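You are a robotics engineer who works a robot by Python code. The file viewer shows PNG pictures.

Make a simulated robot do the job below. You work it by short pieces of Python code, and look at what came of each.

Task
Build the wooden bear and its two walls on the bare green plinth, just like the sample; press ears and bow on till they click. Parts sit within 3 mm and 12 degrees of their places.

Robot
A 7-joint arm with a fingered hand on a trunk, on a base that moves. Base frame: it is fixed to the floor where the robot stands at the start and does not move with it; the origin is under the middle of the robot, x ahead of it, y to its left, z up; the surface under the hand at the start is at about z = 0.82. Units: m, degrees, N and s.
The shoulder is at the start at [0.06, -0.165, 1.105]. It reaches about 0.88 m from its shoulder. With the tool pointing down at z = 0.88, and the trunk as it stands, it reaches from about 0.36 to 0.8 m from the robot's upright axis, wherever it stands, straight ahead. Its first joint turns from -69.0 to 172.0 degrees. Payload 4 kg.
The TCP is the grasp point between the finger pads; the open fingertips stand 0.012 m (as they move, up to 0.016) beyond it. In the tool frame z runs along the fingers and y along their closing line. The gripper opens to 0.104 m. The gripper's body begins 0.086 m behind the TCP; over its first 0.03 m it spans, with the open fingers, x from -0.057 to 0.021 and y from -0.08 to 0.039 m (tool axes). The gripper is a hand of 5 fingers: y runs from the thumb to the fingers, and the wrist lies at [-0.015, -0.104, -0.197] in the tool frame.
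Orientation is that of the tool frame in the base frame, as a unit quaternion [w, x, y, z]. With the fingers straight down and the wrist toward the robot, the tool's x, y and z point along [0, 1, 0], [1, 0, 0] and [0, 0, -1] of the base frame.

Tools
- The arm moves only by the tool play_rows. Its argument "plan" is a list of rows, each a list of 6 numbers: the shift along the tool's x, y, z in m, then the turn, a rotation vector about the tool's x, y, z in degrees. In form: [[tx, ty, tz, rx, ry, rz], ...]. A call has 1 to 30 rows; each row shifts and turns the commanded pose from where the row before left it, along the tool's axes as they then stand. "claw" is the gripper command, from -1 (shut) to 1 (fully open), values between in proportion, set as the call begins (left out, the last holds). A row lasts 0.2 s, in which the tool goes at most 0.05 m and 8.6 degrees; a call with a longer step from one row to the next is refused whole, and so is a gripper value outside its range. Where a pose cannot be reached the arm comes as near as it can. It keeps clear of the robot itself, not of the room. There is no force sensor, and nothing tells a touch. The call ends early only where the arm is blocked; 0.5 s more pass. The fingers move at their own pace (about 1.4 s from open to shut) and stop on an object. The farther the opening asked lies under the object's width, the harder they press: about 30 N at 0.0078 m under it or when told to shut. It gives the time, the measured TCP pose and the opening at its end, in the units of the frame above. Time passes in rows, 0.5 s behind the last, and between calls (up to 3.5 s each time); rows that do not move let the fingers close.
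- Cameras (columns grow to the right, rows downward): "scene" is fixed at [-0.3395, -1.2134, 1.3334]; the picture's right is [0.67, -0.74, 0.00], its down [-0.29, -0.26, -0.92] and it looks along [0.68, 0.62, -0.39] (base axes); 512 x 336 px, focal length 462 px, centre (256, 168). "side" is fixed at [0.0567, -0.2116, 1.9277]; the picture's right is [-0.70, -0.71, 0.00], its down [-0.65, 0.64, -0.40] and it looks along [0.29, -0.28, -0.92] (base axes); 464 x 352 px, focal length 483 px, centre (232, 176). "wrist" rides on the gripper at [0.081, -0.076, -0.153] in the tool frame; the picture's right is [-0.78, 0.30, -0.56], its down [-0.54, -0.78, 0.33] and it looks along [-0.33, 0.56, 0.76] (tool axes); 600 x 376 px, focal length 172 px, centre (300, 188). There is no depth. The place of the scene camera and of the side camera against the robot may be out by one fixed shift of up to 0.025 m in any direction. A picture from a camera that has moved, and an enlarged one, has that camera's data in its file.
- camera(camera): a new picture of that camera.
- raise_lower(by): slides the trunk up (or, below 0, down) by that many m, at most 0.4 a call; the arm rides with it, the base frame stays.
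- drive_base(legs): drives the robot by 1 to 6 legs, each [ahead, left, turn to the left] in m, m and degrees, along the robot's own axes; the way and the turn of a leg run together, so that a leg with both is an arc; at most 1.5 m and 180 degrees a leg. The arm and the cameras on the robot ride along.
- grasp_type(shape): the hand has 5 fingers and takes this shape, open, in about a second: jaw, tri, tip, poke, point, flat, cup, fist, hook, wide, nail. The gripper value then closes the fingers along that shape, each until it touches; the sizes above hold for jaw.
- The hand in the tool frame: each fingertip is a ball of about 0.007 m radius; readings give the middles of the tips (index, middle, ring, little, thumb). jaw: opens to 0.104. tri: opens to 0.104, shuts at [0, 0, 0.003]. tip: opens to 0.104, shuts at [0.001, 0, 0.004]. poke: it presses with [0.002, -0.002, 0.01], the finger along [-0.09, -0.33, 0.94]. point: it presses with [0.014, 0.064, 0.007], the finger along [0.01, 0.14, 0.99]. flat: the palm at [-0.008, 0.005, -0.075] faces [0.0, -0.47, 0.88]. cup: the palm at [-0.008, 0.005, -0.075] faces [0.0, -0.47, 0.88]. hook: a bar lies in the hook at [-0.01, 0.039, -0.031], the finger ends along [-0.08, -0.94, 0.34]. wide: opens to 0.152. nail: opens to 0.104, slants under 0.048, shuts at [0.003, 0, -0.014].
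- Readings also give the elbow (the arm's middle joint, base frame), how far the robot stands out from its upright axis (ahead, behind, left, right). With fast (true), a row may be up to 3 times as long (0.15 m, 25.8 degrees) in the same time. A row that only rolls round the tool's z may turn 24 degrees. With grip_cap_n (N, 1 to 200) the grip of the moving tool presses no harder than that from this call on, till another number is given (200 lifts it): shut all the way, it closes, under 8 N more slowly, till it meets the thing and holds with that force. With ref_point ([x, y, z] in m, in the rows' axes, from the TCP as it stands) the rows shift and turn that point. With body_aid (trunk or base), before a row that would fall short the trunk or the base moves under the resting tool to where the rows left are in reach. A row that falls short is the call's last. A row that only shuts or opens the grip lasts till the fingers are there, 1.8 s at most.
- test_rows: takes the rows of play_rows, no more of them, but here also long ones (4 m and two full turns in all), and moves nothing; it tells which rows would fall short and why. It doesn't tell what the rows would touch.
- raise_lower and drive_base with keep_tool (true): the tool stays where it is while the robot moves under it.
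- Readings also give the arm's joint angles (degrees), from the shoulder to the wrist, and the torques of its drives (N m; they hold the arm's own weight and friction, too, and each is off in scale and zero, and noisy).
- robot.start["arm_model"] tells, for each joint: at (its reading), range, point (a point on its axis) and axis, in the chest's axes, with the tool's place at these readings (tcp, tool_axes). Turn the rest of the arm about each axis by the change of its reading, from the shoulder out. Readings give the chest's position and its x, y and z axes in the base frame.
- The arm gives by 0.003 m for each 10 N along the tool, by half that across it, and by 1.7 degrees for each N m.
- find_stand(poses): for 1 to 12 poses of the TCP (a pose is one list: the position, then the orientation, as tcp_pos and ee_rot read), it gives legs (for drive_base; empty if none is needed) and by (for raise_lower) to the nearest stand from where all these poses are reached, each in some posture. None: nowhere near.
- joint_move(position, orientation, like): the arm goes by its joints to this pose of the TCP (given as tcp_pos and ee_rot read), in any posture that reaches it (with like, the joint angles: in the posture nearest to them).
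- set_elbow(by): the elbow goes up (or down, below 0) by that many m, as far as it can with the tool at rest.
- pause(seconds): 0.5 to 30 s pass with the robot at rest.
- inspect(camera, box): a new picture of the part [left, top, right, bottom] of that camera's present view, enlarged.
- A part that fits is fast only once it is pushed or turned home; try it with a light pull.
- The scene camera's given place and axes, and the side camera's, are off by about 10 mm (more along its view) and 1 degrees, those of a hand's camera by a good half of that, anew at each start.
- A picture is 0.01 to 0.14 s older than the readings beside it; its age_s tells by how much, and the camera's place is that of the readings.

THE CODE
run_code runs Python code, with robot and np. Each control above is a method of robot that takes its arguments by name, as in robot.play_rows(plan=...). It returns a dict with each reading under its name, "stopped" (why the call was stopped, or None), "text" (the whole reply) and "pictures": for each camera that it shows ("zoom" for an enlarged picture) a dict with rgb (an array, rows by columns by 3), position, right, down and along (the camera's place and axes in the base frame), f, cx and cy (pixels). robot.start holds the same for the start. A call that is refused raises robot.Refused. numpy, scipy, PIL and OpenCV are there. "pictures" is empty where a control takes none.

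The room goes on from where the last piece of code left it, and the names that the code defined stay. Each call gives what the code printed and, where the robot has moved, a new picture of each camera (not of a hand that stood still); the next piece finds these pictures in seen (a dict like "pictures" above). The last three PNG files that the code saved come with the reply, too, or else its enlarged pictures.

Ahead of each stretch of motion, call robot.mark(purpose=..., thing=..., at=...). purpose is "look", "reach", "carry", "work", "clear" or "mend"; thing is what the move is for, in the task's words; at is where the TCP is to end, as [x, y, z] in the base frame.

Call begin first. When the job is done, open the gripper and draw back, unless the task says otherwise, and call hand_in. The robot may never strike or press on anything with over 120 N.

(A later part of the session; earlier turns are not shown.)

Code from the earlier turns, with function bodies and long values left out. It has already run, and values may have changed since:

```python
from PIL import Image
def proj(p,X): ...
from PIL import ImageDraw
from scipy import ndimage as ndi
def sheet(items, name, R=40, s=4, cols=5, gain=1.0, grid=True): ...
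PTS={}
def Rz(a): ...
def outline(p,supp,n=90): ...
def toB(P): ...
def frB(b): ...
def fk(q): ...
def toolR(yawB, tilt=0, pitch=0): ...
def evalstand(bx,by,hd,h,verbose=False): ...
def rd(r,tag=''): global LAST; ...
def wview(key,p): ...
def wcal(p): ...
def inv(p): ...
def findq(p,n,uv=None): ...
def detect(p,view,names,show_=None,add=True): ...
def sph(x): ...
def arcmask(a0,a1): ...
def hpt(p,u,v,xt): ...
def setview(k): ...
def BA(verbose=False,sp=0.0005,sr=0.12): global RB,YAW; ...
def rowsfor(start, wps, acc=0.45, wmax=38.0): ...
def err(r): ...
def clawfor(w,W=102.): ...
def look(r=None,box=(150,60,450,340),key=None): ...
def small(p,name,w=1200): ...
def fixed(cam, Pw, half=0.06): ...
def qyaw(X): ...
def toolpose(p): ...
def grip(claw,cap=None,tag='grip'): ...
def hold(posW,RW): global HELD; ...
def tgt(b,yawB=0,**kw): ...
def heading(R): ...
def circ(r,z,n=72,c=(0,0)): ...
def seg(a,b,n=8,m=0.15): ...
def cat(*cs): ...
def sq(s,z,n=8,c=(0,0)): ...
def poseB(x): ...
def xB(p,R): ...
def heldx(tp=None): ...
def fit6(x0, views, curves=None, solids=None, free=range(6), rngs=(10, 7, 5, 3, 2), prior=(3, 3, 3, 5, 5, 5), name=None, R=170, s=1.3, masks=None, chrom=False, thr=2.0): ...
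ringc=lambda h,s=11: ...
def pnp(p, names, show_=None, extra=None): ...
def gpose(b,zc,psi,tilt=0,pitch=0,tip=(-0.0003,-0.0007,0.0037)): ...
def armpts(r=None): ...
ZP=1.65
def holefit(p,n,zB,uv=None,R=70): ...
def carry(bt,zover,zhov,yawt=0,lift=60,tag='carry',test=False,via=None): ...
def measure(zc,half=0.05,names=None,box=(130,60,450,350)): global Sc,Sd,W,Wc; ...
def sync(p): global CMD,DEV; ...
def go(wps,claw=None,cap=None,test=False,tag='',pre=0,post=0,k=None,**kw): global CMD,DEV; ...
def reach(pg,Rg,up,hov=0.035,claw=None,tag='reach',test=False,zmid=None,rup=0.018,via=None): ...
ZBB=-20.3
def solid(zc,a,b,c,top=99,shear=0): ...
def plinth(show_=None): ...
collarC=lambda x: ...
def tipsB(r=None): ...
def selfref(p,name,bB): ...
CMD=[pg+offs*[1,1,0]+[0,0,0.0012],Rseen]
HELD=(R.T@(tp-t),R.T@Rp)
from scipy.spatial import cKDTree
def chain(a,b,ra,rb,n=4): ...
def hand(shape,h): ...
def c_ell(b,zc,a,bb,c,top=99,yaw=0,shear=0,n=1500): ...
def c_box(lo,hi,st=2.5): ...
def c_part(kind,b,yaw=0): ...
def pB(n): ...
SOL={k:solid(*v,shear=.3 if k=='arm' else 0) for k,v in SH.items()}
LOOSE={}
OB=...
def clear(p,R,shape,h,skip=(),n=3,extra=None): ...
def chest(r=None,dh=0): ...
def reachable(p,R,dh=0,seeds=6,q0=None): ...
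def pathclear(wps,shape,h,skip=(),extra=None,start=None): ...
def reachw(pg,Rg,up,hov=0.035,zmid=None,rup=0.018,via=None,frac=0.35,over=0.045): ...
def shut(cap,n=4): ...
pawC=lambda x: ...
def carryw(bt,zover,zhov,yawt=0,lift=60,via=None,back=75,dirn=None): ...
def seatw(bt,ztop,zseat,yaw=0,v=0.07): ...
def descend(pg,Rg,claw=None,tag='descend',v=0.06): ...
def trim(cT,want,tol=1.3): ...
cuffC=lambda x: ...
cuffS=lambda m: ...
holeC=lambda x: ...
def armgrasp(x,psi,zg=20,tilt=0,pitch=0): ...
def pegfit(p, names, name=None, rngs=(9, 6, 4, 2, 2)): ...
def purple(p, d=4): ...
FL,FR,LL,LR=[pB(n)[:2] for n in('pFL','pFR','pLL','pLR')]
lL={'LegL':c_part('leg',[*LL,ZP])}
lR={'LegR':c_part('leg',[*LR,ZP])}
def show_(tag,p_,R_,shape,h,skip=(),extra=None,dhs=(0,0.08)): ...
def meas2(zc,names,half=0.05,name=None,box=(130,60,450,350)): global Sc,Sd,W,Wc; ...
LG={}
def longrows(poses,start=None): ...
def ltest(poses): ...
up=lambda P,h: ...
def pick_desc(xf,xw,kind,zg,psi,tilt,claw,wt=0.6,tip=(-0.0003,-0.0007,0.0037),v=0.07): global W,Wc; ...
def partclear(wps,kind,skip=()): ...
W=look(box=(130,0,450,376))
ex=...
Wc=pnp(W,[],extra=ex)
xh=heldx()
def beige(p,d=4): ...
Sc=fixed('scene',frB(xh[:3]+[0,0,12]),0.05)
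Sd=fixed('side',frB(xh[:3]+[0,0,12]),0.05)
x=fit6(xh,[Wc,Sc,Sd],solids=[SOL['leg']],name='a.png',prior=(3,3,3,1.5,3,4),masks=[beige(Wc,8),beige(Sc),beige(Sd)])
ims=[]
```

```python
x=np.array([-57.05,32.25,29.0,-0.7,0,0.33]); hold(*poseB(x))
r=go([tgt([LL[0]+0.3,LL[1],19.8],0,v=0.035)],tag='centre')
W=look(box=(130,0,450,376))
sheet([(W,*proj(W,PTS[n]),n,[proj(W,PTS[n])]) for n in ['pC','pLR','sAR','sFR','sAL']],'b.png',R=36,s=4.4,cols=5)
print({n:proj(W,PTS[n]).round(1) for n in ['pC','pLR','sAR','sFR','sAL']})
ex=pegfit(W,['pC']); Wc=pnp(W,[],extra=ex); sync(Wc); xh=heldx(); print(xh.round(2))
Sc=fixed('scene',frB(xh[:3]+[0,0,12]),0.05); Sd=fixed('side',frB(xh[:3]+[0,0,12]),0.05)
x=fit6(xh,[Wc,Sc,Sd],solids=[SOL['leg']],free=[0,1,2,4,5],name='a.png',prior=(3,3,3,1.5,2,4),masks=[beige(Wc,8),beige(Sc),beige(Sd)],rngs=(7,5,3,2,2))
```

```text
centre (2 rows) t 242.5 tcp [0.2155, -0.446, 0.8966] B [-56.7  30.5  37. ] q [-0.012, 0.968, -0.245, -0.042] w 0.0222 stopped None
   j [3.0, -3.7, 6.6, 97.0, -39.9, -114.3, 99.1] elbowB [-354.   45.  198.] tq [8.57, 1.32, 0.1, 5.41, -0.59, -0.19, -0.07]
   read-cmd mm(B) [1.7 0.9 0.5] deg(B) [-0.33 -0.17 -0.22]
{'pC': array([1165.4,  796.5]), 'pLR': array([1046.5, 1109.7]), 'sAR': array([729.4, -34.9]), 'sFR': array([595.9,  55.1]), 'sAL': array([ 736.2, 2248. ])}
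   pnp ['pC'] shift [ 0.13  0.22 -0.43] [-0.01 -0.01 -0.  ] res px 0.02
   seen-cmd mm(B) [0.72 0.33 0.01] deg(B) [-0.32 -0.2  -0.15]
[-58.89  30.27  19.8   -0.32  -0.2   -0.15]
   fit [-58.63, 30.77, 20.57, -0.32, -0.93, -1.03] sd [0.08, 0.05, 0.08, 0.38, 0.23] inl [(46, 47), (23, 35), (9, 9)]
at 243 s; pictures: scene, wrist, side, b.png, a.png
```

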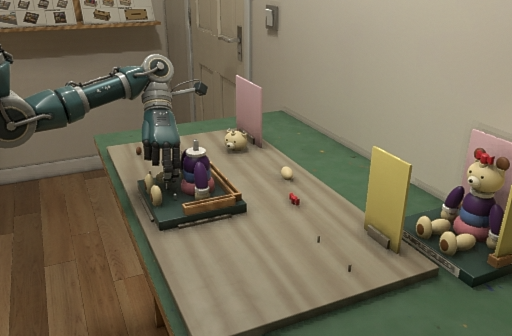

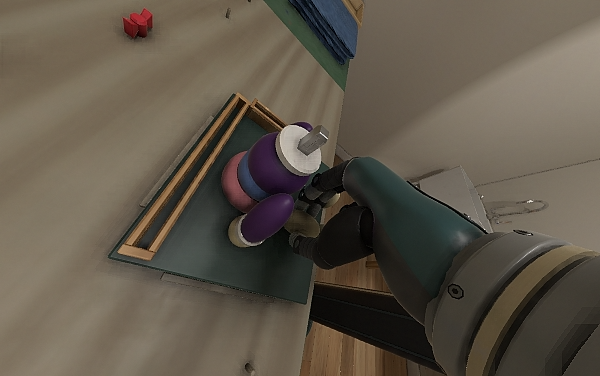

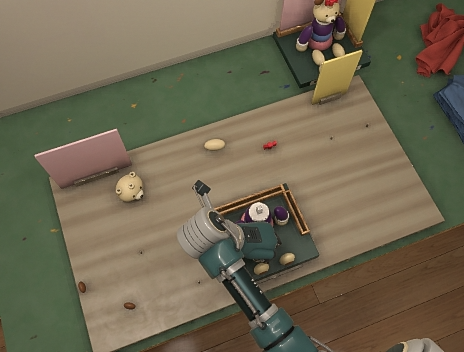

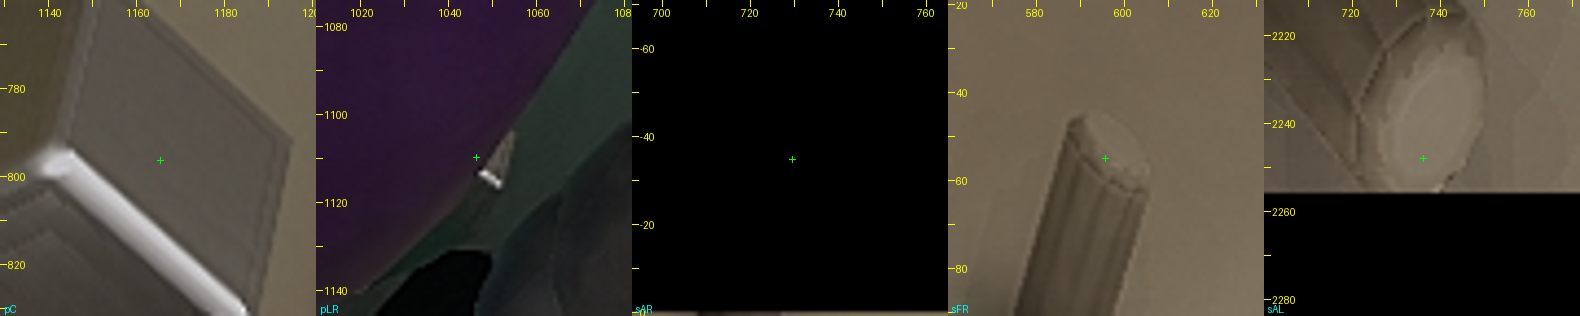

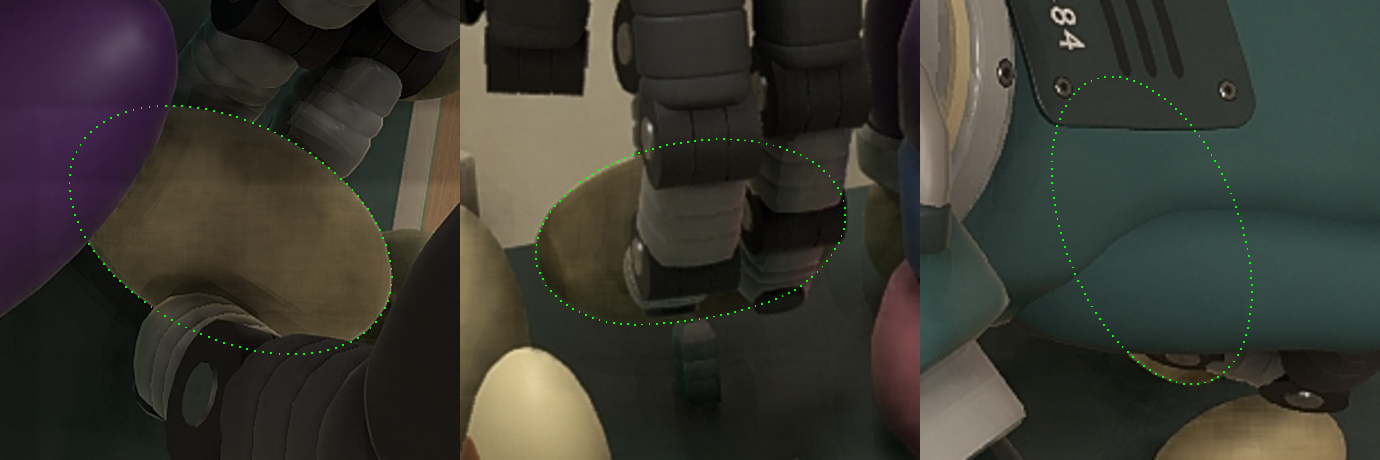

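```python
x=np.array([-58.7,30.6,20.3,-0.3,-0.4,-0.4]); hold(*poseB(x))
wps=seatw(LL,16.8,ZP+1.0,0); r=go(wps,test=True,k=0.1)
if 'every row' in r['text']:
    r=go(wps,tag='seat leg1',k=0.1)
    W=look(); ex=pegfit(W,['pC']); Wc=pnp(W,[],extra=ex); sync(Wc); xh=heldx(); print(xh.round(2))
    Sc=fixed('scene',frB(xh[:3]+[0,0,12]),0.05); Sd=fixed('side',frB(xh[:3]+[0,0,12]),0.05)
    x=fit6(xh,[Wc,Sc,Sd],solids=[SOL['leg']],free=[0,1,2,4,5],name='a.png',prior=(3,3,3,1.5,2,4),masks=[beige(Wc,8),beige(Sc),beige(Sd)],rngs=(7,5,3,2,2))
```

```text
5 rows: every row is in reach
seat leg1 (5 rows) t 243.9 tcp [0.2126, -0.4474, 0.878] B [-58.8  28.1  18.4] q [-0.017, 0.969, -0.241, -0.045] w 0.0222 stopped None
   j [2.3, -1.9, 5.3, 94.4, -36.2, -112.7, 101.8] elbowB [-351.   32.  200.] tq [9.04, 1.72, 0.64, 5.34, -0.53, -0.27, -0.04]
   read-cmd mm(B) [-0.  -1.2 -0.4] deg(B) [ 0.23  0.05 -0.01]
   pnp ['pC'] shift [ 0.17 -0.2   0.  ] [ 0.01 -0.   -0.  ] res px 0.01
   seen-cmd mm(B) [-0.19 -0.84 -0.52] deg(B) [0.3  0.06 0.06]
[-6.017e+01  2.927e+01  2.140e+00  3.000e-01  6.000e-02  6.000e-02]
   fit [-59.63, 29.64, 2.81, 0.3, -1.45, -0.79] sd [0.12, 0.08, 0.13, 0.77, 0.46] inl [(32, 36), (18, 24), (1, 8)]
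at 244 s; pictures: scene, wrist, side, a.png
```

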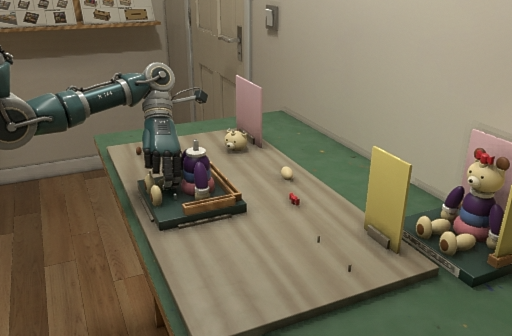

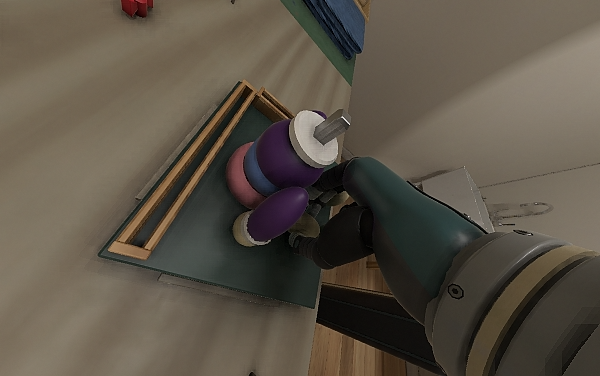

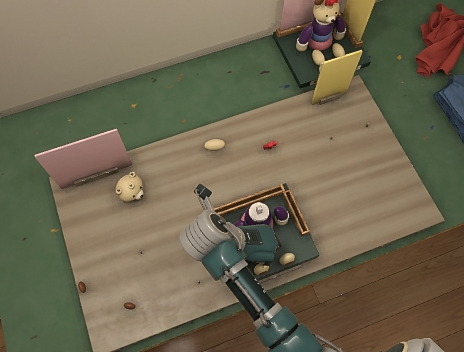

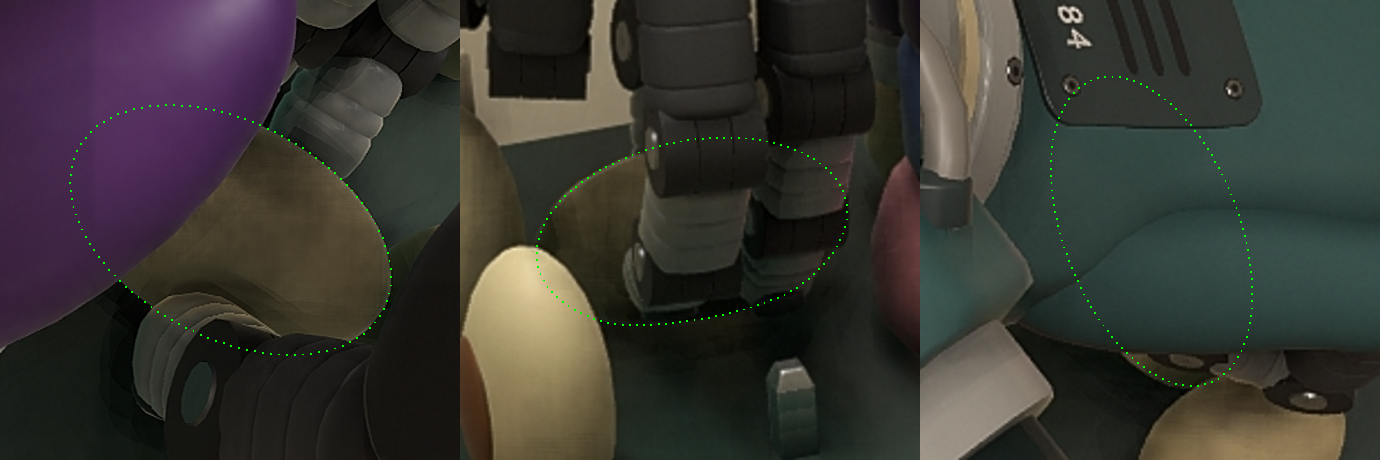

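```python
robot.mark(purpose='clear',thing='leg',at=(CMD[0]+[0,0,0.05]).round(4).tolist())
r=grip(clawfor(39))
OB.update(lL)
xg=LG['leg2']; pg,Rg=gpose(xg,ZBB+13,xg[5]-90,-5)
wps=[dict(p=CMD[0]+[0,0,0.032],r=0.012),dict(p=frB([-68,38,105]),R=toolR(-80,-3),r=0.03),dict(p=frB([-30,45,155]),R=toolR(-62,-3),r=0.05),dict(p=frB([130,30,135]),R=toolR(-28,-5),r=0.07),dict(p=pg+[0,0,0.07],R=Rg,r=0.03),dict(p=pg+[0,0,0.035],v=0.1)]
pathclear(wps,'tri',27); r=go(wps,test=True)
```

```text
grip t 245.6 tcp [0.2127, -0.4454, 0.8771] B [-59.5  30.   17.5] q [-0.018, 0.969, -0.241, -0.045] w 0.0391 stopped None
   j [2.2, -2.0, 5.3, 94.4, -36.2, -112.6, 101.9] elbowB [-354.   36.  203.] tq [8.54, 1.98, 0.52, 5.65, -0.61, -0.32, -0.09]
   read-cmd mm(B) [-0.5  1.6 -0.8] deg(B) [ 0.04  0.01 -0.08]
   tips [[8.4, 26.8, 4.2], [-7.8, 26.2, 4.4], [-24.6, -7.1, -57.2], [-36.9, -8.4, -63.2], [-0.1, -28.3, 2.5]]
   path [('LegL', (3.7, np.float64(0.0))), ('plinth', (4.3, np.float64(0.0))), ('body', (8.5, np.float64(0.0))), ('pLR', (8.6, np.float64(0.0))), ('FootR', (15.9, np.float64(1.2)))]
16 rows: every row is in reach
at 246 s; pictures: scene, wrist, side
```

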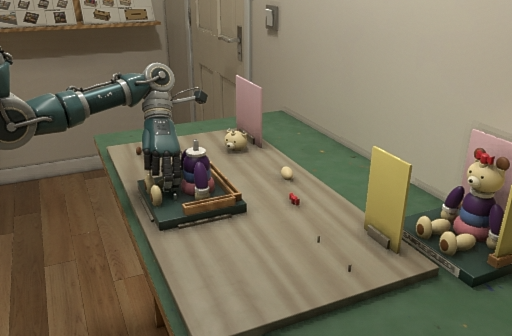

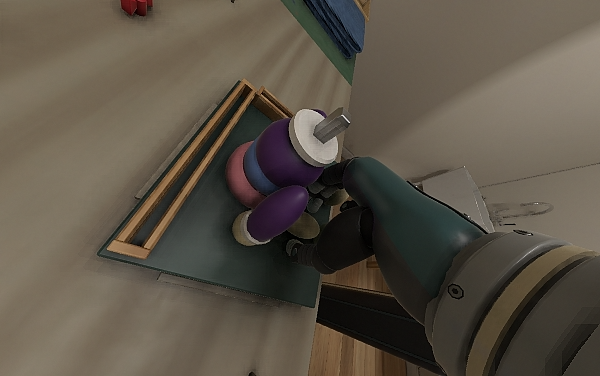

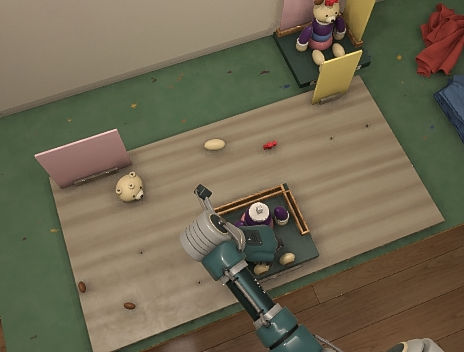

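```python
robot.mark(purpose='reach',thing='leg',at=pg.round(4).tolist())
r=go(wps,tag='to leg2')
W=look(); Wc=pnp(W,[]); sync(Wc)
xw=fit6(xg,[Wc],solids=[SOL['leg']],free=[0,1],name='a.png')
Sc=fixed('scene',frB([*LL,14]),0.05); Sd=fixed('side',frB([*LL,14]),0.05)
x=fit6([*LL,ZP,0,0,0],[Sc,Sd],solids=[SOL['leg']],name='b.png',prior=(1,1,2,1,2,4),rngs=(5,3,2,2))
P,A=armpts(); print([toB(q).round() for q in P])
```

```text
to leg2 (16 rows) t 249.2 tcp [0.4768, -0.5724, 0.8867] B [233.2  16.   27.1] q [0.018, 0.895, 0.445, -0.038] w 0.0394 stopped None
   j [27.9, 19.2, -1.1, 57.3, -6.8, -56.8, 34.3] elbowB [-182.  -22.  267.] tq [15.23, 7.56, 2.3, 6.37, -0.43, 0.59, -0.11]
   read-cmd mm(B) [-0.4 -0.3 -4.2] deg(B) [ 0.2   0.04 -0.19]
   pnp [] shift [0. 0. 0.] [0. 0. 0.] res px None
   seen-cmd mm(B) [-1.17 -1.07 -3.54] deg(B) [ 0.17  0.11 -0.15]
   fit [232.42, 16.58, -20.3, 0.0, 0.0, 76.02] sd [0.03, 0.05] inl [(85, 88)]
   fit [-60.48, 29.7, 1.56, -2.9, 0.08, 0.29] sd [0.06, 0.3, 0.05, 1.53, 0.36, 0.21] inl [(68, 76), (84, 87)]
[array([-406.,   77.,  541.]), array([-379.,   12.,  541.]), array([-324.,   -1.,  456.]), array([-181.,  -25.,  266.]), array([-81.,  -7., 241.]), array([130.,  45., 227.]), array([161.,  33., 183.])]
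at 249 s; pictures: scene, wrist, side, a.png, b.png
```

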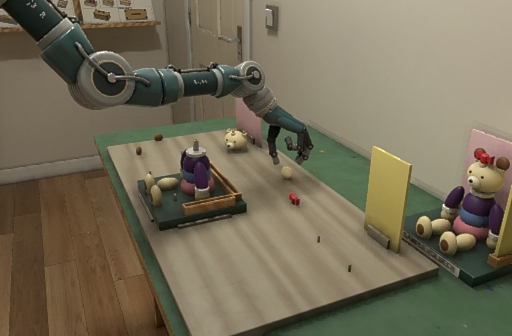

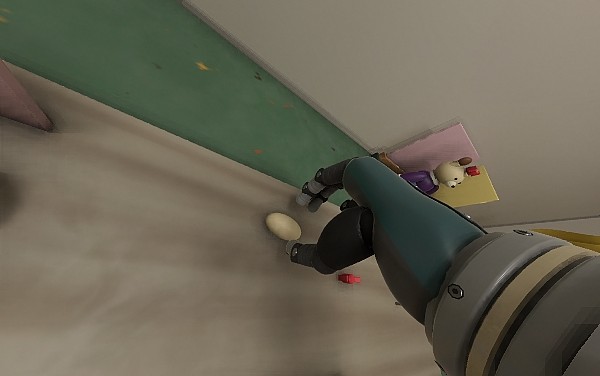

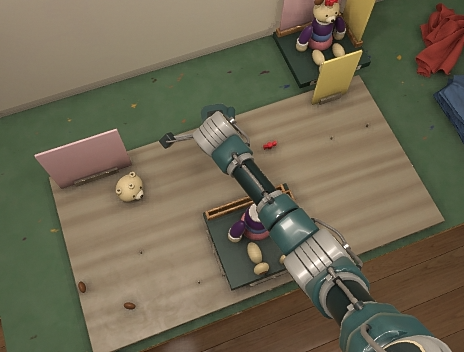

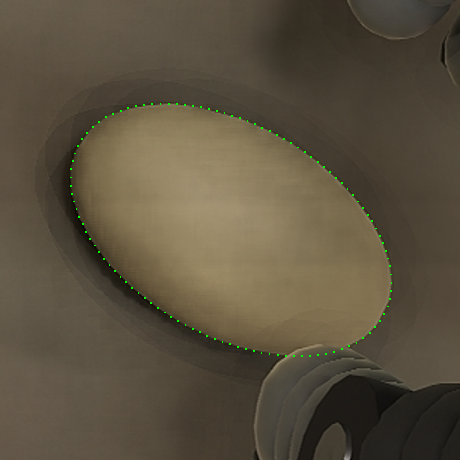

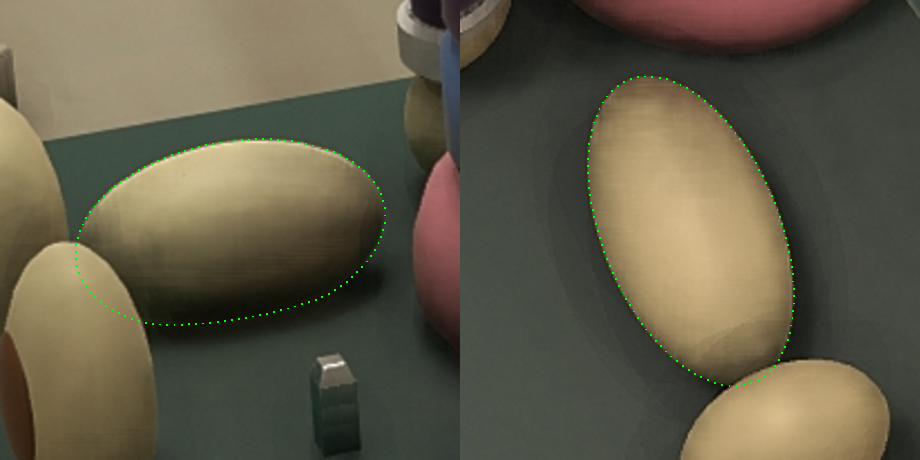

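```python
xw,d=pick_desc(xg,xw,'leg',13.3,xg[5]-90,-5,clawfor(44),v=0.06)
if np.abs(d).max()<2.3:
    r=shut(8,4)
    W=look(); Wc=pnp(W,[]); sync(Wc)
    Sc=fixed('scene',frB(xg[:3]+[0,0,12]),0.05)
    xw=fit6(xw,[Wc],solids=[SOL['leg']],name='a.png',prior=(3,3,1,2,2,4))
    xs=fit6(xg,[Sc],solids=[SOL['leg']],name='b.png',prior=(2,2,.3,1,1,3))
```

```text
descend (5 rows) t 250.7 tcp [0.4778, -0.5729, 0.8579] B [234.3  16.   -1.7] q [0.018, 0.895, 0.445, -0.038] w 0.043 stopped None
   j [29.6, 18.3, -1.6, 49.8, -8.5, -51.0, 36.0] elbowB [-176.  -14.  271.] tq [15.45, 7.11, 2.41, 6.26, -0.37, 0.5, -0.12]
   read-cmd mm(B) [ 0.9 -0.8  1.7] deg(B) [ 0.2   0.04 -0.19]
   pnp [] shift [0. 0. 0.] [0. 0. 0.] res px None
   seen-cmd mm(B) [ 1.06 -0.73  2.06] deg(B) [ 0.14  0.11 -0.17]
   fit [232.21, 16.68, -20.3, 0.0, 0.0, 76.02] sd [0.03, 0.05] inl [(72, 90)]
off in tool [ 0.88 -1.62  2.  ]
[[9.4, 28.6, 4.0], [-7.8, 28.8, 3.8], [-0.3, -30.1, 2.4]]
shut t 252.6 tcp [0.4777, -0.5729, 0.858] B [234.2  15.9  -1.6] q [0.018, 0.895, 0.445, -0.038] w 0.0198 stopped None
   j [29.6, 18.3, -1.6, 49.8, -8.5, -51.0, 36.0] elbowB [-176.  -14.  271.] tq [15.89, 7.21, 2.4, 5.61, -0.31, 0.55, -0.13]
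   read-cmd mm(B) [-0.2 -0.1 -0.3] deg(B) [ 0.06 -0.07 -0.02]
   tips [[9.6, 14.0, 3.8], [-8.4, 15.6, 2.3], [0.0, -20.7, 3.8]]
   pnp [] shift [0. 0. 0.] [0. 0. 0.] res px None
   seen-cmd mm(B) [-0.11 -0.03  0.09] deg(B) [ 0.    0.01 -0.  ]
   fit [232.67, 15.42, -21.7, -0.44, -0.17, 79.8] sd [0.19, 0.36, 0.42, 0.47, 1.25, 0.25] inl [(70, 77)]
   fit [232.82, 15.71, -20.33, -0.04, -0.31, 79.54] sd [0.28, 0.39, 0.18, 0.34, 0.95, 0.44] inl [(59, 82)]
at 253 s; pictures: scene, wrist, side, a.png, b.png
```

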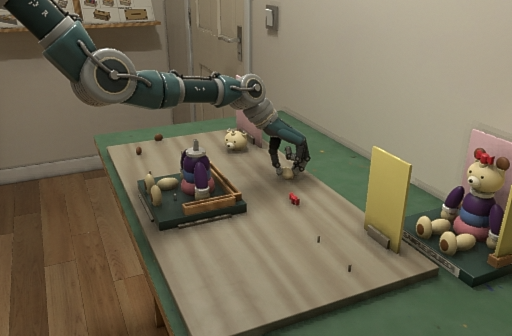

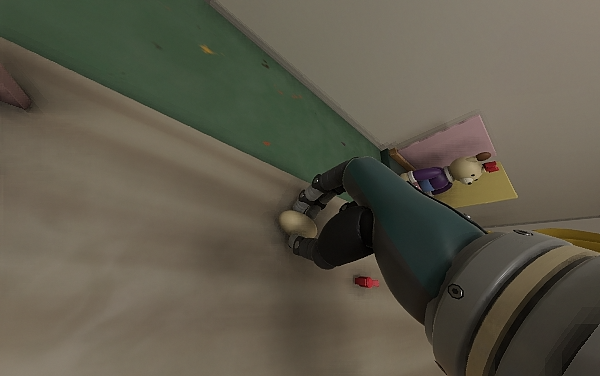

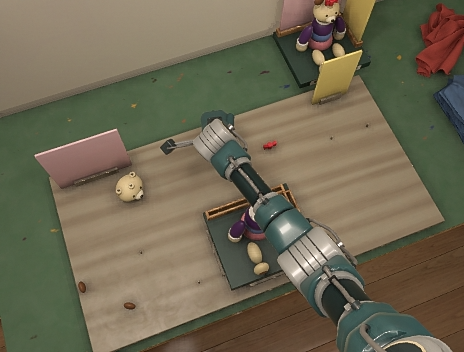

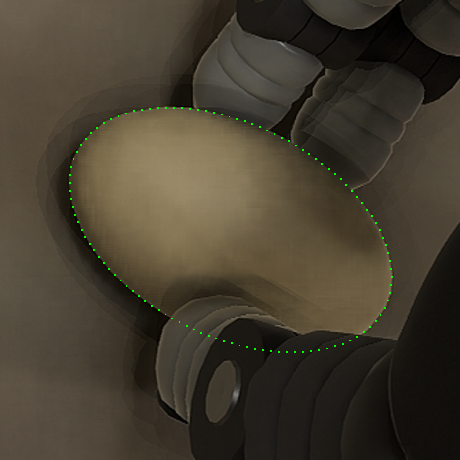

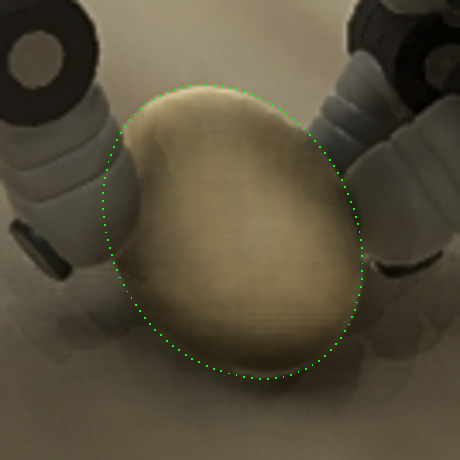

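```python
xw[3:5]=0; xw[5]=79.7; hold(*poseB(xw)); OB.pop('leg2',None); print((HELD[0]*1e3).round(2))
t_=tgt([*LR,ZP]); robot.mark(purpose='carry',thing='leg',at=t_['p'].round(4).tolist())
r=go([dict(p=CMD[0]+[0,0,0.015],v=0.04)],tag='lift',k=0)
W=look(); Wc=pnp(W,[]); sync(Wc); xh=heldx(); print(xh.round(2))
Sc=fixed('scene',frB(xh[:3]+[0,0,12]),0.05)
x=fit6(xh,[Wc],solids=[SOL['leg']],name='a.png',prior=(3,3,2,1,1,4)); xs=fit6(xh,[Sc],solids=[SOL['leg']],name='b.png',prior=(2,.5,2,2,4,2))
wps=[dict(p=CMD[0]+[0,0,0.05],r=0.04),tgt([110,-95,108],50,r=0.06),tgt([-20,-112,110],15,r=0.05),tgt([-68,-50,66],2,r=0.02),tgt([LR[0]+0.3,LR[1]-1,44],0,r=0.01,v=0.12),tgt([LR[0]+0.3,LR[1],27],0,v=0.06)]
pathclear(wps,'tri',18); partclear(wps,'leg'); r=go(wps,test=True)
print(clear(t_['p'],t_['R'],'tri',18,skip=('pLR',),n=4),clear(t_['p'],t_['R'],'tri',25,skip=('pLR',)))
```

```text
[ 0.79 -1.43 20.51]
lift (3 rows) t 253.7 tcp [0.4786, -0.5719, 0.8741] B [234.7  17.2  14.5] q [0.018, 0.895, 0.445, -0.038] w 0.0199 stopped None
   j [29.0, 18.6, -1.3, 53.5, -7.8, -54.0, 35.1] elbowB [-180.  -19.  268.] tq [16.42, 7.88, 2.88, 6.2, -0.28, 0.43, -0.16]
   read-cmd mm(B) [0.3 1.2 0.7] deg(B) [ 0.05 -0.07 -0.02]
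   pnp [] shift [0. 0. 0.] [0. 0. 0.] res px None
   seen-cmd mm(B) [0.29 0.55 0.05] deg(B) [ 0.02 -0.04 -0.07]
[ 2.3297e+02  1.5990e+01 -6.6500e+00  2.0000e-02 -4.0000e-02  7.9630e+01]
   fit [232.93, 15.91, -6.77, -0.68, -0.06, 79.67] sd [0.13, 0.3, 0.33, 0.46, 0.6, 0.2] inl [(71, 78)]
   fit [235.77, 16.0, -6.19, -7.31, -13.89, 78.26] sd [0.57, 0.3, 0.2, 0.61, 2.79, 0.51] inl [(79, 88)]
   path [('body', (16.0, np.float64(15.8))), ('FootR', (19.6, np.float64(16.0))), ('ArmR', (21.5, np.float64(15.8))), ('board', (22.1, np.float64(0.0))), ('pLR', (22.9, np.float64(16.0)))]
   part [('FootR', (5.4, 16.0)), ('pLR', (10.3, 16.0)), ('body', (12.6, 15.7)), ('ArmR', (16.3, 13.9)), ('pFR', (17.8, 16.0))]
16 rows: every row is in reach
[(8.6, 'plinth', [9, 18, 4]), (11.3, 'FootR', [-27, 0, -35]), (12.6, 'body', [0, -29, -59]), (13.4, 'slotS', [9, 31, -7])] [(8.0, 'slotS', [9, 38, -8]), (8.4, 'plinth', [9, 25, 4]), (11.3, 'FootR', [-27, 0, -35])]
at 254 s; pictures: scene, wrist, side, a.png, b.png
```

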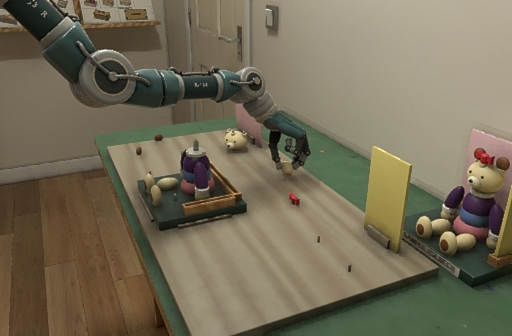

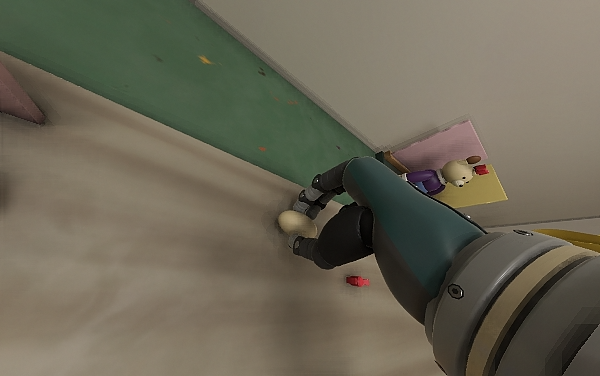

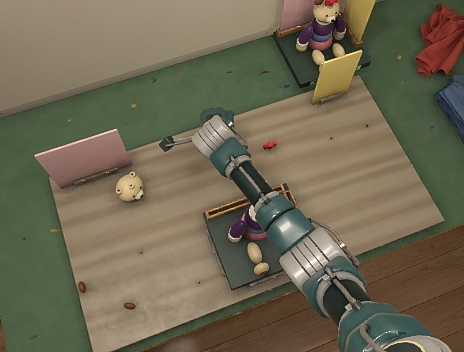

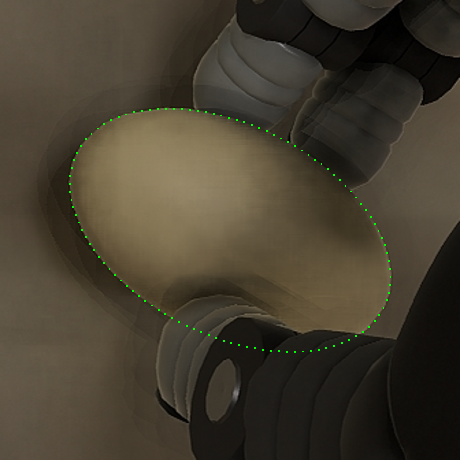

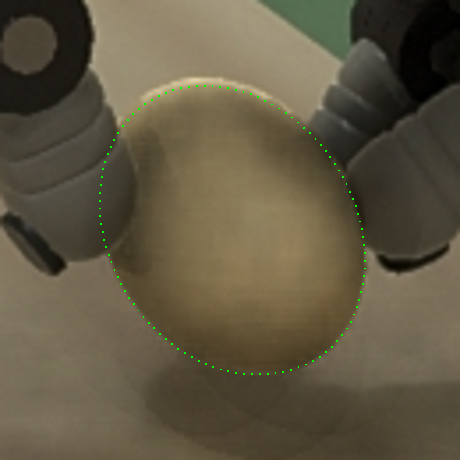

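```python
r=go(wps,tag='carry leg2',post=1)
W=look(box=(130,0,450,376)); ex=pegfit(W,['pC'],'b.png'); Wc=pnp(W,[],extra=ex); sync(Wc); xh=heldx(); print(xh.round(2))
Sc=fixed('scene',frB(xh[:3]+[0,0,12]),0.05); Sd=fixed('side',frB(xh[:3]+[0,0,12]),0.05)
x=fit6(xh,[Wc,Sc,Sd],solids=[SOL['leg']],free=[0,1,2,4,5],name='a.png',prior=(3,3,3,1.5,2,4),masks=[beige(Wc,8),beige(Sc),beige(Sd)]); small(W,'c.png',800)
```

```text
carry leg2 (17 rows) t 257.4 tcp [0.1885, -0.5027, 0.9063] B [-59.5 -32.2  46.7] q [-0.009, 0.972, -0.23, -0.043] w 0.0195 stopped None
   j [-0.2, -2.4, 14.3, 102.3, -40.2, -110.2, 89.6] elbowB [-367.   29.  199.] tq [8.14, 3.82, 0.41, 5.56, -0.59, -0.13, -0.15]
   read-cmd mm(B) [-0.6 -0.7 -0.8] deg(B) [-0.27  0.17  0.19]
   pnp ['pC'] shift [ 0.26  0.23 -0.25] [-0.01 -0.01  0.  ] res px 0.01
   seen-cmd mm(B) [-1.3  -0.75 -1.4 ] deg(B) [-0.23  0.08  0.21]
[-61.03 -30.82  25.6   -0.23   0.08   0.21]
   fit [-59.74, -29.93, 26.79, -0.23, -0.44, 0.63] sd [0.08, 0.04, 0.06, 0.3, 0.3] inl [(25, 30), (49, 52), (17, 17)]
at 257 s; pictures: scene, wrist, side, b.png, a.png, c.png
```

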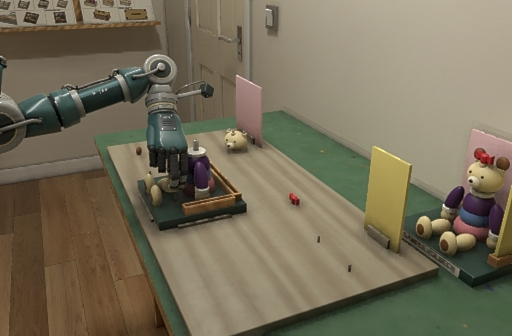

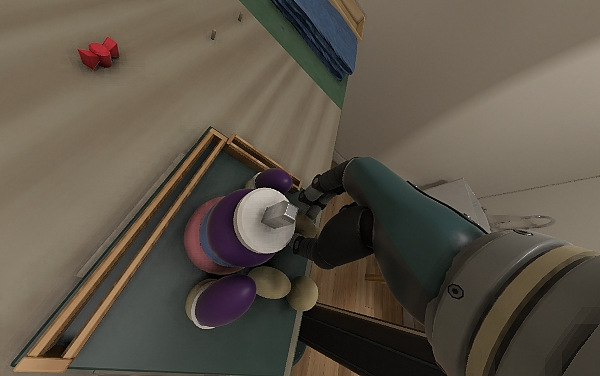

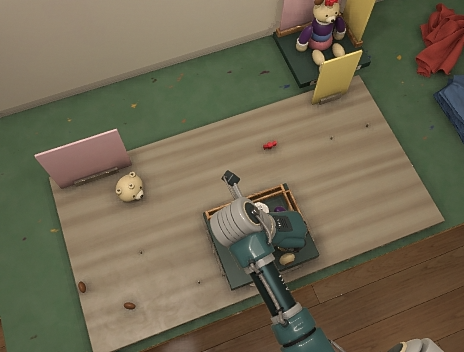

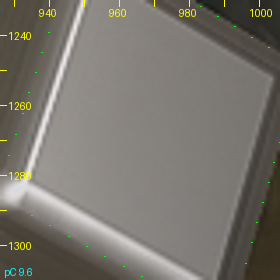

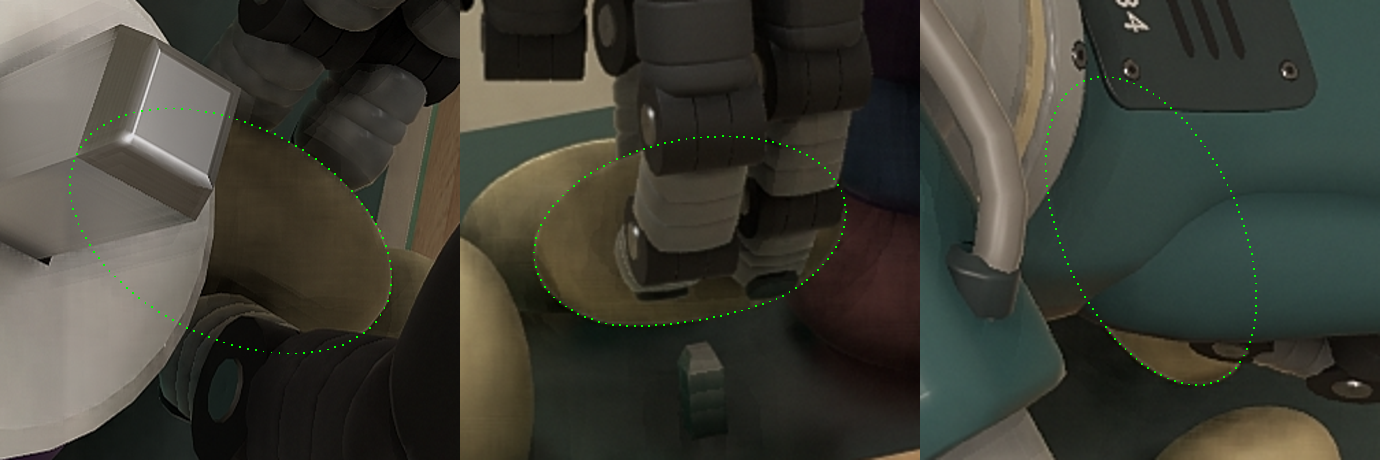

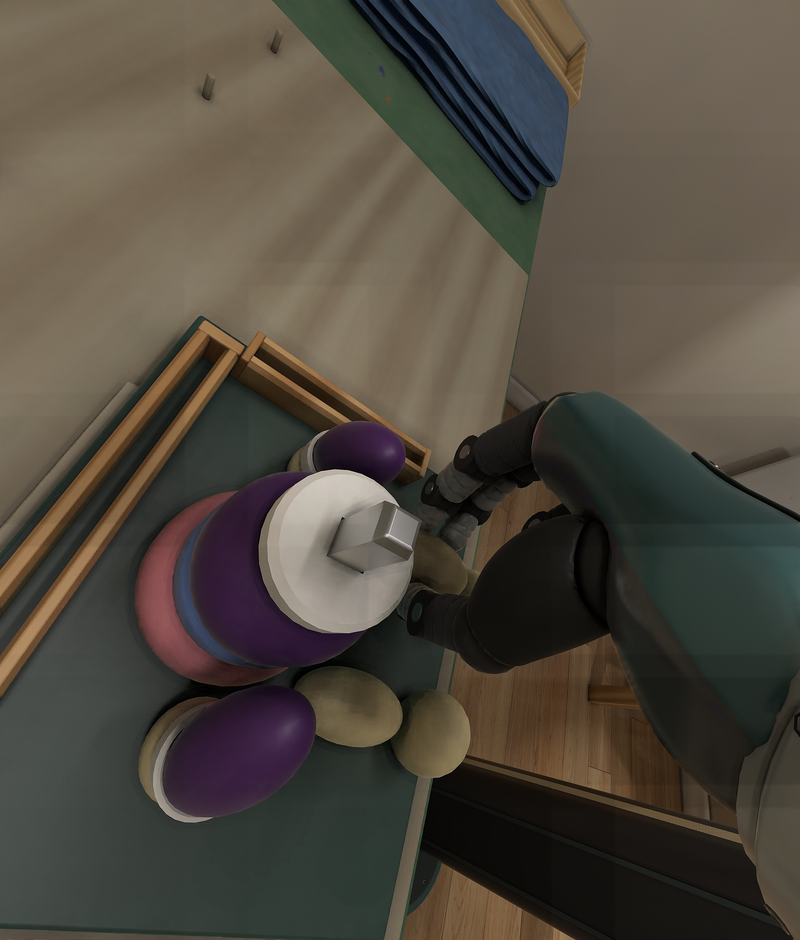

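```python
hold(*poseB(x))
wps=[tgt([LR[0]+0.2,LR[1],19.5],0,v=0.03,r=0.002),tgt([LR[0]+0.2,LR[1],11.8],0,v=0.016,r=0.002),tgt([LR[0]+0.2,LR[1],ZP+1.0],0,v=0.03)]
r=go(wps,tag='seat leg2',k=0.3)
W=look(); ex=pegfit(W,['pC']); Wc=pnp(W,[],extra=ex); sync(Wc); xh=heldx(); print(xh.round(2))
Sc=fixed('scene',frB(xh[:3]+[0,0,12]),0.05); Sd=fixed('side',frB(xh[:3]+[0,0,12]),0.05)
x=fit6(xh,[Sc,Sd],solids=[SOL['leg']],free=[0,1,2,4,5],name='a.png',prior=(3,3,3,1.5,2,2),masks=[beige(Sc),beige(Sd)],rngs=(7,5,3,2,2))
```

```text
seat leg2 (6 rows) t 258.9 tcp [0.1873, -0.5038, 0.8802] B [-60.1 -33.7  20.6] q [-0.01, 0.971, -0.233, -0.043] w 0.0192 stopped None
   j [-1.1, 0.5, 11.8, 98.2, -35.9, -109.0, 95.4] elbowB [-366.    9.  200.] tq [6.85, 4.02, 1.01, 5.59, -0.56, -0.32, -0.09]
   read-cmd mm(B) [-0.1 -1.3 -1.3] deg(B) [-0.18 -0.33  0.24]
   pnp ['pC'] shift [ 0.26  0.78 -0.56] [-0.02 -0.01  0.  ] res px 0.02
   seen-cmd mm(B) [ 0.33 -0.86 -0.76] deg(B) [-0.22 -0.39  0.22]
[-59.34 -30.92   1.89  -0.22  -0.39   0.22]
   fit [-59.57, -30.31, 2.2, -0.22, -0.78, 0.25] sd [0.19, 0.23, 0.16, 0.75, 0.82] inl [(40, 46), (11, 13)]
at 259 s; pictures: scene, wrist, side, a.png
```

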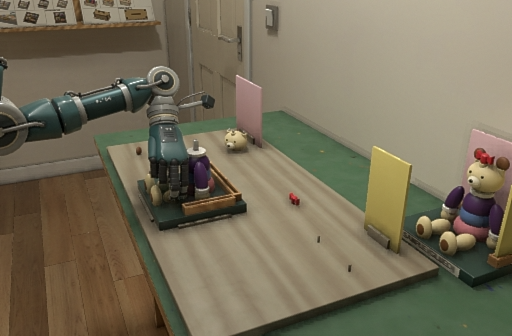

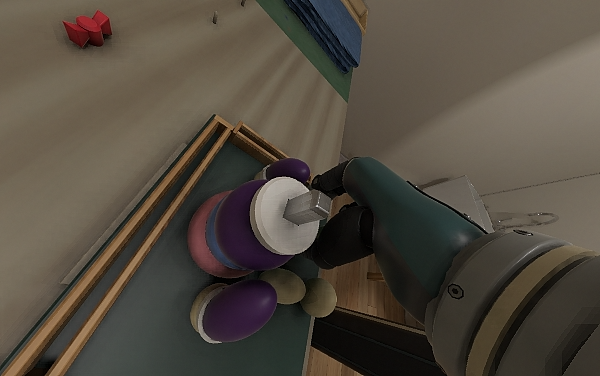

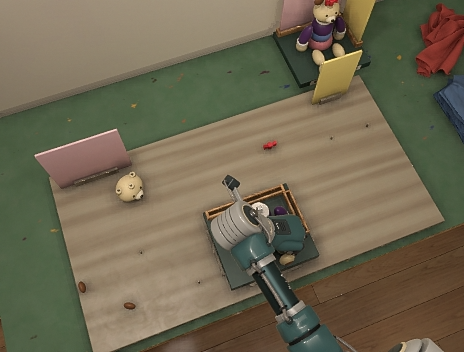

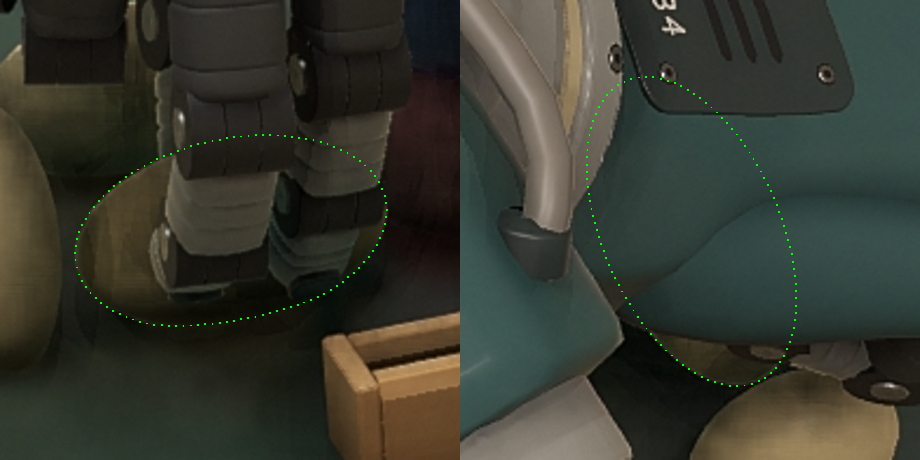

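```python
robot.mark(purpose='clear',thing='leg',at=(CMD[0]+[0,0,0.05]).round(4).tolist())
r=grip(clawfor(38)); OB.update(lR)
xh0=LOOSE['head'][1].copy(); xh0[5]=35.3
Sc=fixed('scene',frB(xh0[:3]+[0,0,30]),0.06); Sd=fixed('side',frB(xh0[:3]+[0,0,30]),0.06)
def zoomshow(views,c,half,name,pts=None,sz=640,gain=1.0):
    ims=[]
    for p in views:
        uv=proj(p,c); h=half*p['f']/((c-p['position'])@p['along']); u0,v0=uv-h
        im=Image.fromarray((p['rgb']*gain).clip(0,255).astype(np.uint8)).transform((sz,sz),Image.EXTENT,(u0,v0,u0+2*h,v0+2*h),Image.BICUBIC); d=ImageDraw.Draw(im)
        if pts is not None:
            for q in (np.atleast_2d(proj(p,pts))-[u0,v0])*sz/2/h: d.rectangle([q[0]-.6,q[1]-.6,q[0]+.6,q[1]+.6],fill=(0,255,0))
        ims.append(np.array(im))
    Image.fromarray(np.concatenate(ims,1)).save(name)
zoomshow([Sc,Sd],frB(xh0[:3]+[0,0,30]),0.05,'a.png',np.array([PTS[n] for n in('hL','hB','hR')]))
print({n:(Rz(-35.3)@(pB(n)-xh0[:3])).round(2) for n in('hL','hB','hR')})
HL={'H':c_part('head',[0,0,95.7],0)}; OB['head']=c_part('head',xh0[:3],35.3)
for rel in(-90,-60,-45,45,60,90):
    for tl in(0,-10,-20):
        g=gpose(xh0,ZBB+25,35.3+rel,tl); pl=gpose([0,0],95.7+25,rel,tl)
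        Hs=hand('tri',38); C=toB(g[0]+Hs[:,:3]@g[1].T*1e-3); m=Hs[:,2]<-12; d=cKDTree(OB['head']).query(C[m])[0]-Hs[m,3]
        print(rel,tl,'self %.1f'%d.min(),Hs[m][d.argmin(),:3].round(),[(a,b) for a,b,_ in clear(*g,'tri',52,skip=('head',),n=2)],'pick',[reachable(*g,dh,seeds=3)[1:3] for dh in(0,-0.075)],'place',[reachable(*pl,dh,seeds=3)[1:3] for dh in(0,-0.075)])
```

```text
grip t 260.6 tcp [0.1871, -0.504, 0.8804] B [-60.2 -34.   20.8] q [-0.01, 0.971, -0.233, -0.043] w 0.0379 stopped None
   j [-1.1, 0.5, 11.8, 98.3, -35.8, -109.0, 95.3] elbowB [-366.    7.  202.] tq [7.57, 3.63, 1.02, 5.7, -0.65, -0.24, -0.08]
   read-cmd mm(B) [-0.5 -0.7 -0.4] deg(B) [0.05 0.06 0.02]
   tips [[8.6, 27.0, 4.9], [-8.4, 26.2, 4.4], [-25.4, -7.1, -56.3], [-37.3, -8.5, -63.4], [0.0, -27.1, 3.3]]
{'hL': array([ 5.05, 24.5 , 56.8 ]), 'hB': array([-1.195e+01,  5.000e-02,  6.107e+01]), 'hR': array([  5.  , -24.41,  56.72])}
-90 0 self -1.2 [-27.   0. -35.] [(12.6, 'pw'), (17.4, 'board')] pick [(np.float64(19.3), 8), (np.float64(0.0), 27)] place [(np.float64(0.1), 10), (np.float64(0.1), 5)]
-90 -10 self -2.7 [-27.   0. -35.] [(-14.7, 'pw'), (15.8, 'board')] pick [(np.float64(45.4), 23), (np.float64(14.0), 24)] place [(np.float64(0.0), 13), (np.float64(0.1), 2)]
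-90 -20 self -0.2 [  0. -41. -28.] [(-34.3, 'pw'), (14.3, 'board')] pick [(np.float64(75.5), 19), (np.float64(46.4), 17)] place [(np.float64(0.1), 19), (np.float64(0.1), 13)]
-60 0 self 1.7 [-27.   0. -35.] [(0.3, 'pw'), (17.4, 'board')] pick [(np.float64(0.0), 30), (np.float64(0.0), 33)] place [(np.float64(0.1), 15), (np.float64(0.0), 10)]
-60 -10 self -1.3 [-27.   0. -35.] [(-2.4, 'pw'), (15.8, 'board')] pick [(np.float64(0.0), 11), (np.float64(0.0), 32)] place [(np.float64(0.1), 13), (np.float64(0.1), 16)]
-60 -20 self 0.0 [-27.   0. -35.] [(-5.2, 'pw'), (14.3, 'board')] pick [(np.float64(26.5), 22), (np.float64(0.0), 22)] place [(np.float64(0.0), 19), (np.float64(0.1), 14)]
-45 0 self -1.2 [-27.  19. -34.] [(-1.9, 'pw'), (11.9, 'pwH')] pick [(np.float64(0.0), 33), (np.float64(0.0), 38)] place [(np.float64(0.1), 21), (np.float64(0.0), 12)]
-45 -10 self -0.0 [-27.  19. -34.] [(-2.7, 'pw'), (11.6, 'pwH')] pick [(np.float64(0.0), 32), (np.float64(0.0), 41)] place [(np.float64(0.1), 17), (np.float64(0.0), 12)]
-45 -20 self 0.6 [-27.   0. -35.] [(-4.0, 'pw'), (11.6, 'pwH')] pick [(np.float64(1.1), 5), (np.float64(0.0), 35)] place [(np.float64(0.1), 15), (np.float64(0.1), 15)]
45 0 self 2.3 [-27.   0. -35.] [(6.3, 'pw'), (17.4, 'board')] pick [(np.float64(13.5), 22), (np.float64(0.0), 34)] place [(np.float64(0.0), 31), (np.float64(0.0), 24)]
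45 -10 self 4.2 [-27.   0. -35.] [(15.8, 'board'), (20.8, 'pw')] pick [(np.float64(0.1), 30), (np.float64(0.0), 50)] place [(np.float64(0.0), 26), (np.float64(0.1), 18)]
45 -20 self 6.9 [  0. -43. -18.] [(14.3, 'board'), (30.0, 'pw')] pick [(np.float64(0.0), 44), (np.float64(0.0), 57)] place [(np.float64(0.0), 22), (np.float64(0.1), 14)]
60 0 self 5.5 [  0. -43. -18.] [(9.7, 'pw'), (17.4, 'board')] pick [(np.float64(43.4), 23), (np.float64(2.6), 7)] place [(np.float64(0.0), 36), (np.float64(0.0), 29)]
60 -10 self 5.8 [  0. -43. -18.] [(15.8, 'board'), (24.9, 'pw')] pick [(np.float64(6.5), 0), (np.float64(0.0), 39)] place [(np.float64(0.0), 30), (np.float64(0.0), 22)]
60 -20 self 6.0 [  0. -43. -18.] [(14.3, 'board'), (34.6, 'pw')] pick [(np.float64(0.0), 33), (np.float64(0.0), 46)] place [(np.float64(0.0), 25), (np.float64(0.1), 17)]
90 0 self -0.9 [  0. -41. -28.] [(-12.8, 'pw'), (17.4, 'board')] pick [(np.float64(79.0), 23), (np.float64(187.7), 0)] place [(np.float64(0.0), 34), (np.float64(0.0), 40)]
90 -10 self 1.6 [  0. -41. -28.] [(9.5, 'pw'), (15.8, 'board')] pick [(np.float64(53.8), 23), (np.float64(21.3), 26)] place [(np.float64(0.0), 40), (np.float64(0.0), 33)]
90 -20 self 2.4 [-27.  28. -33.] [(14.3, 'board'), (32.9, 'pw')] pick [(np.float64(29.8), 26), (np.float64(0.0), 19)] place [(np.float64(0.0), 35), (np.float64(0.0), 27)]
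at 261 s; pictures: scene, wrist, side, a.png
```

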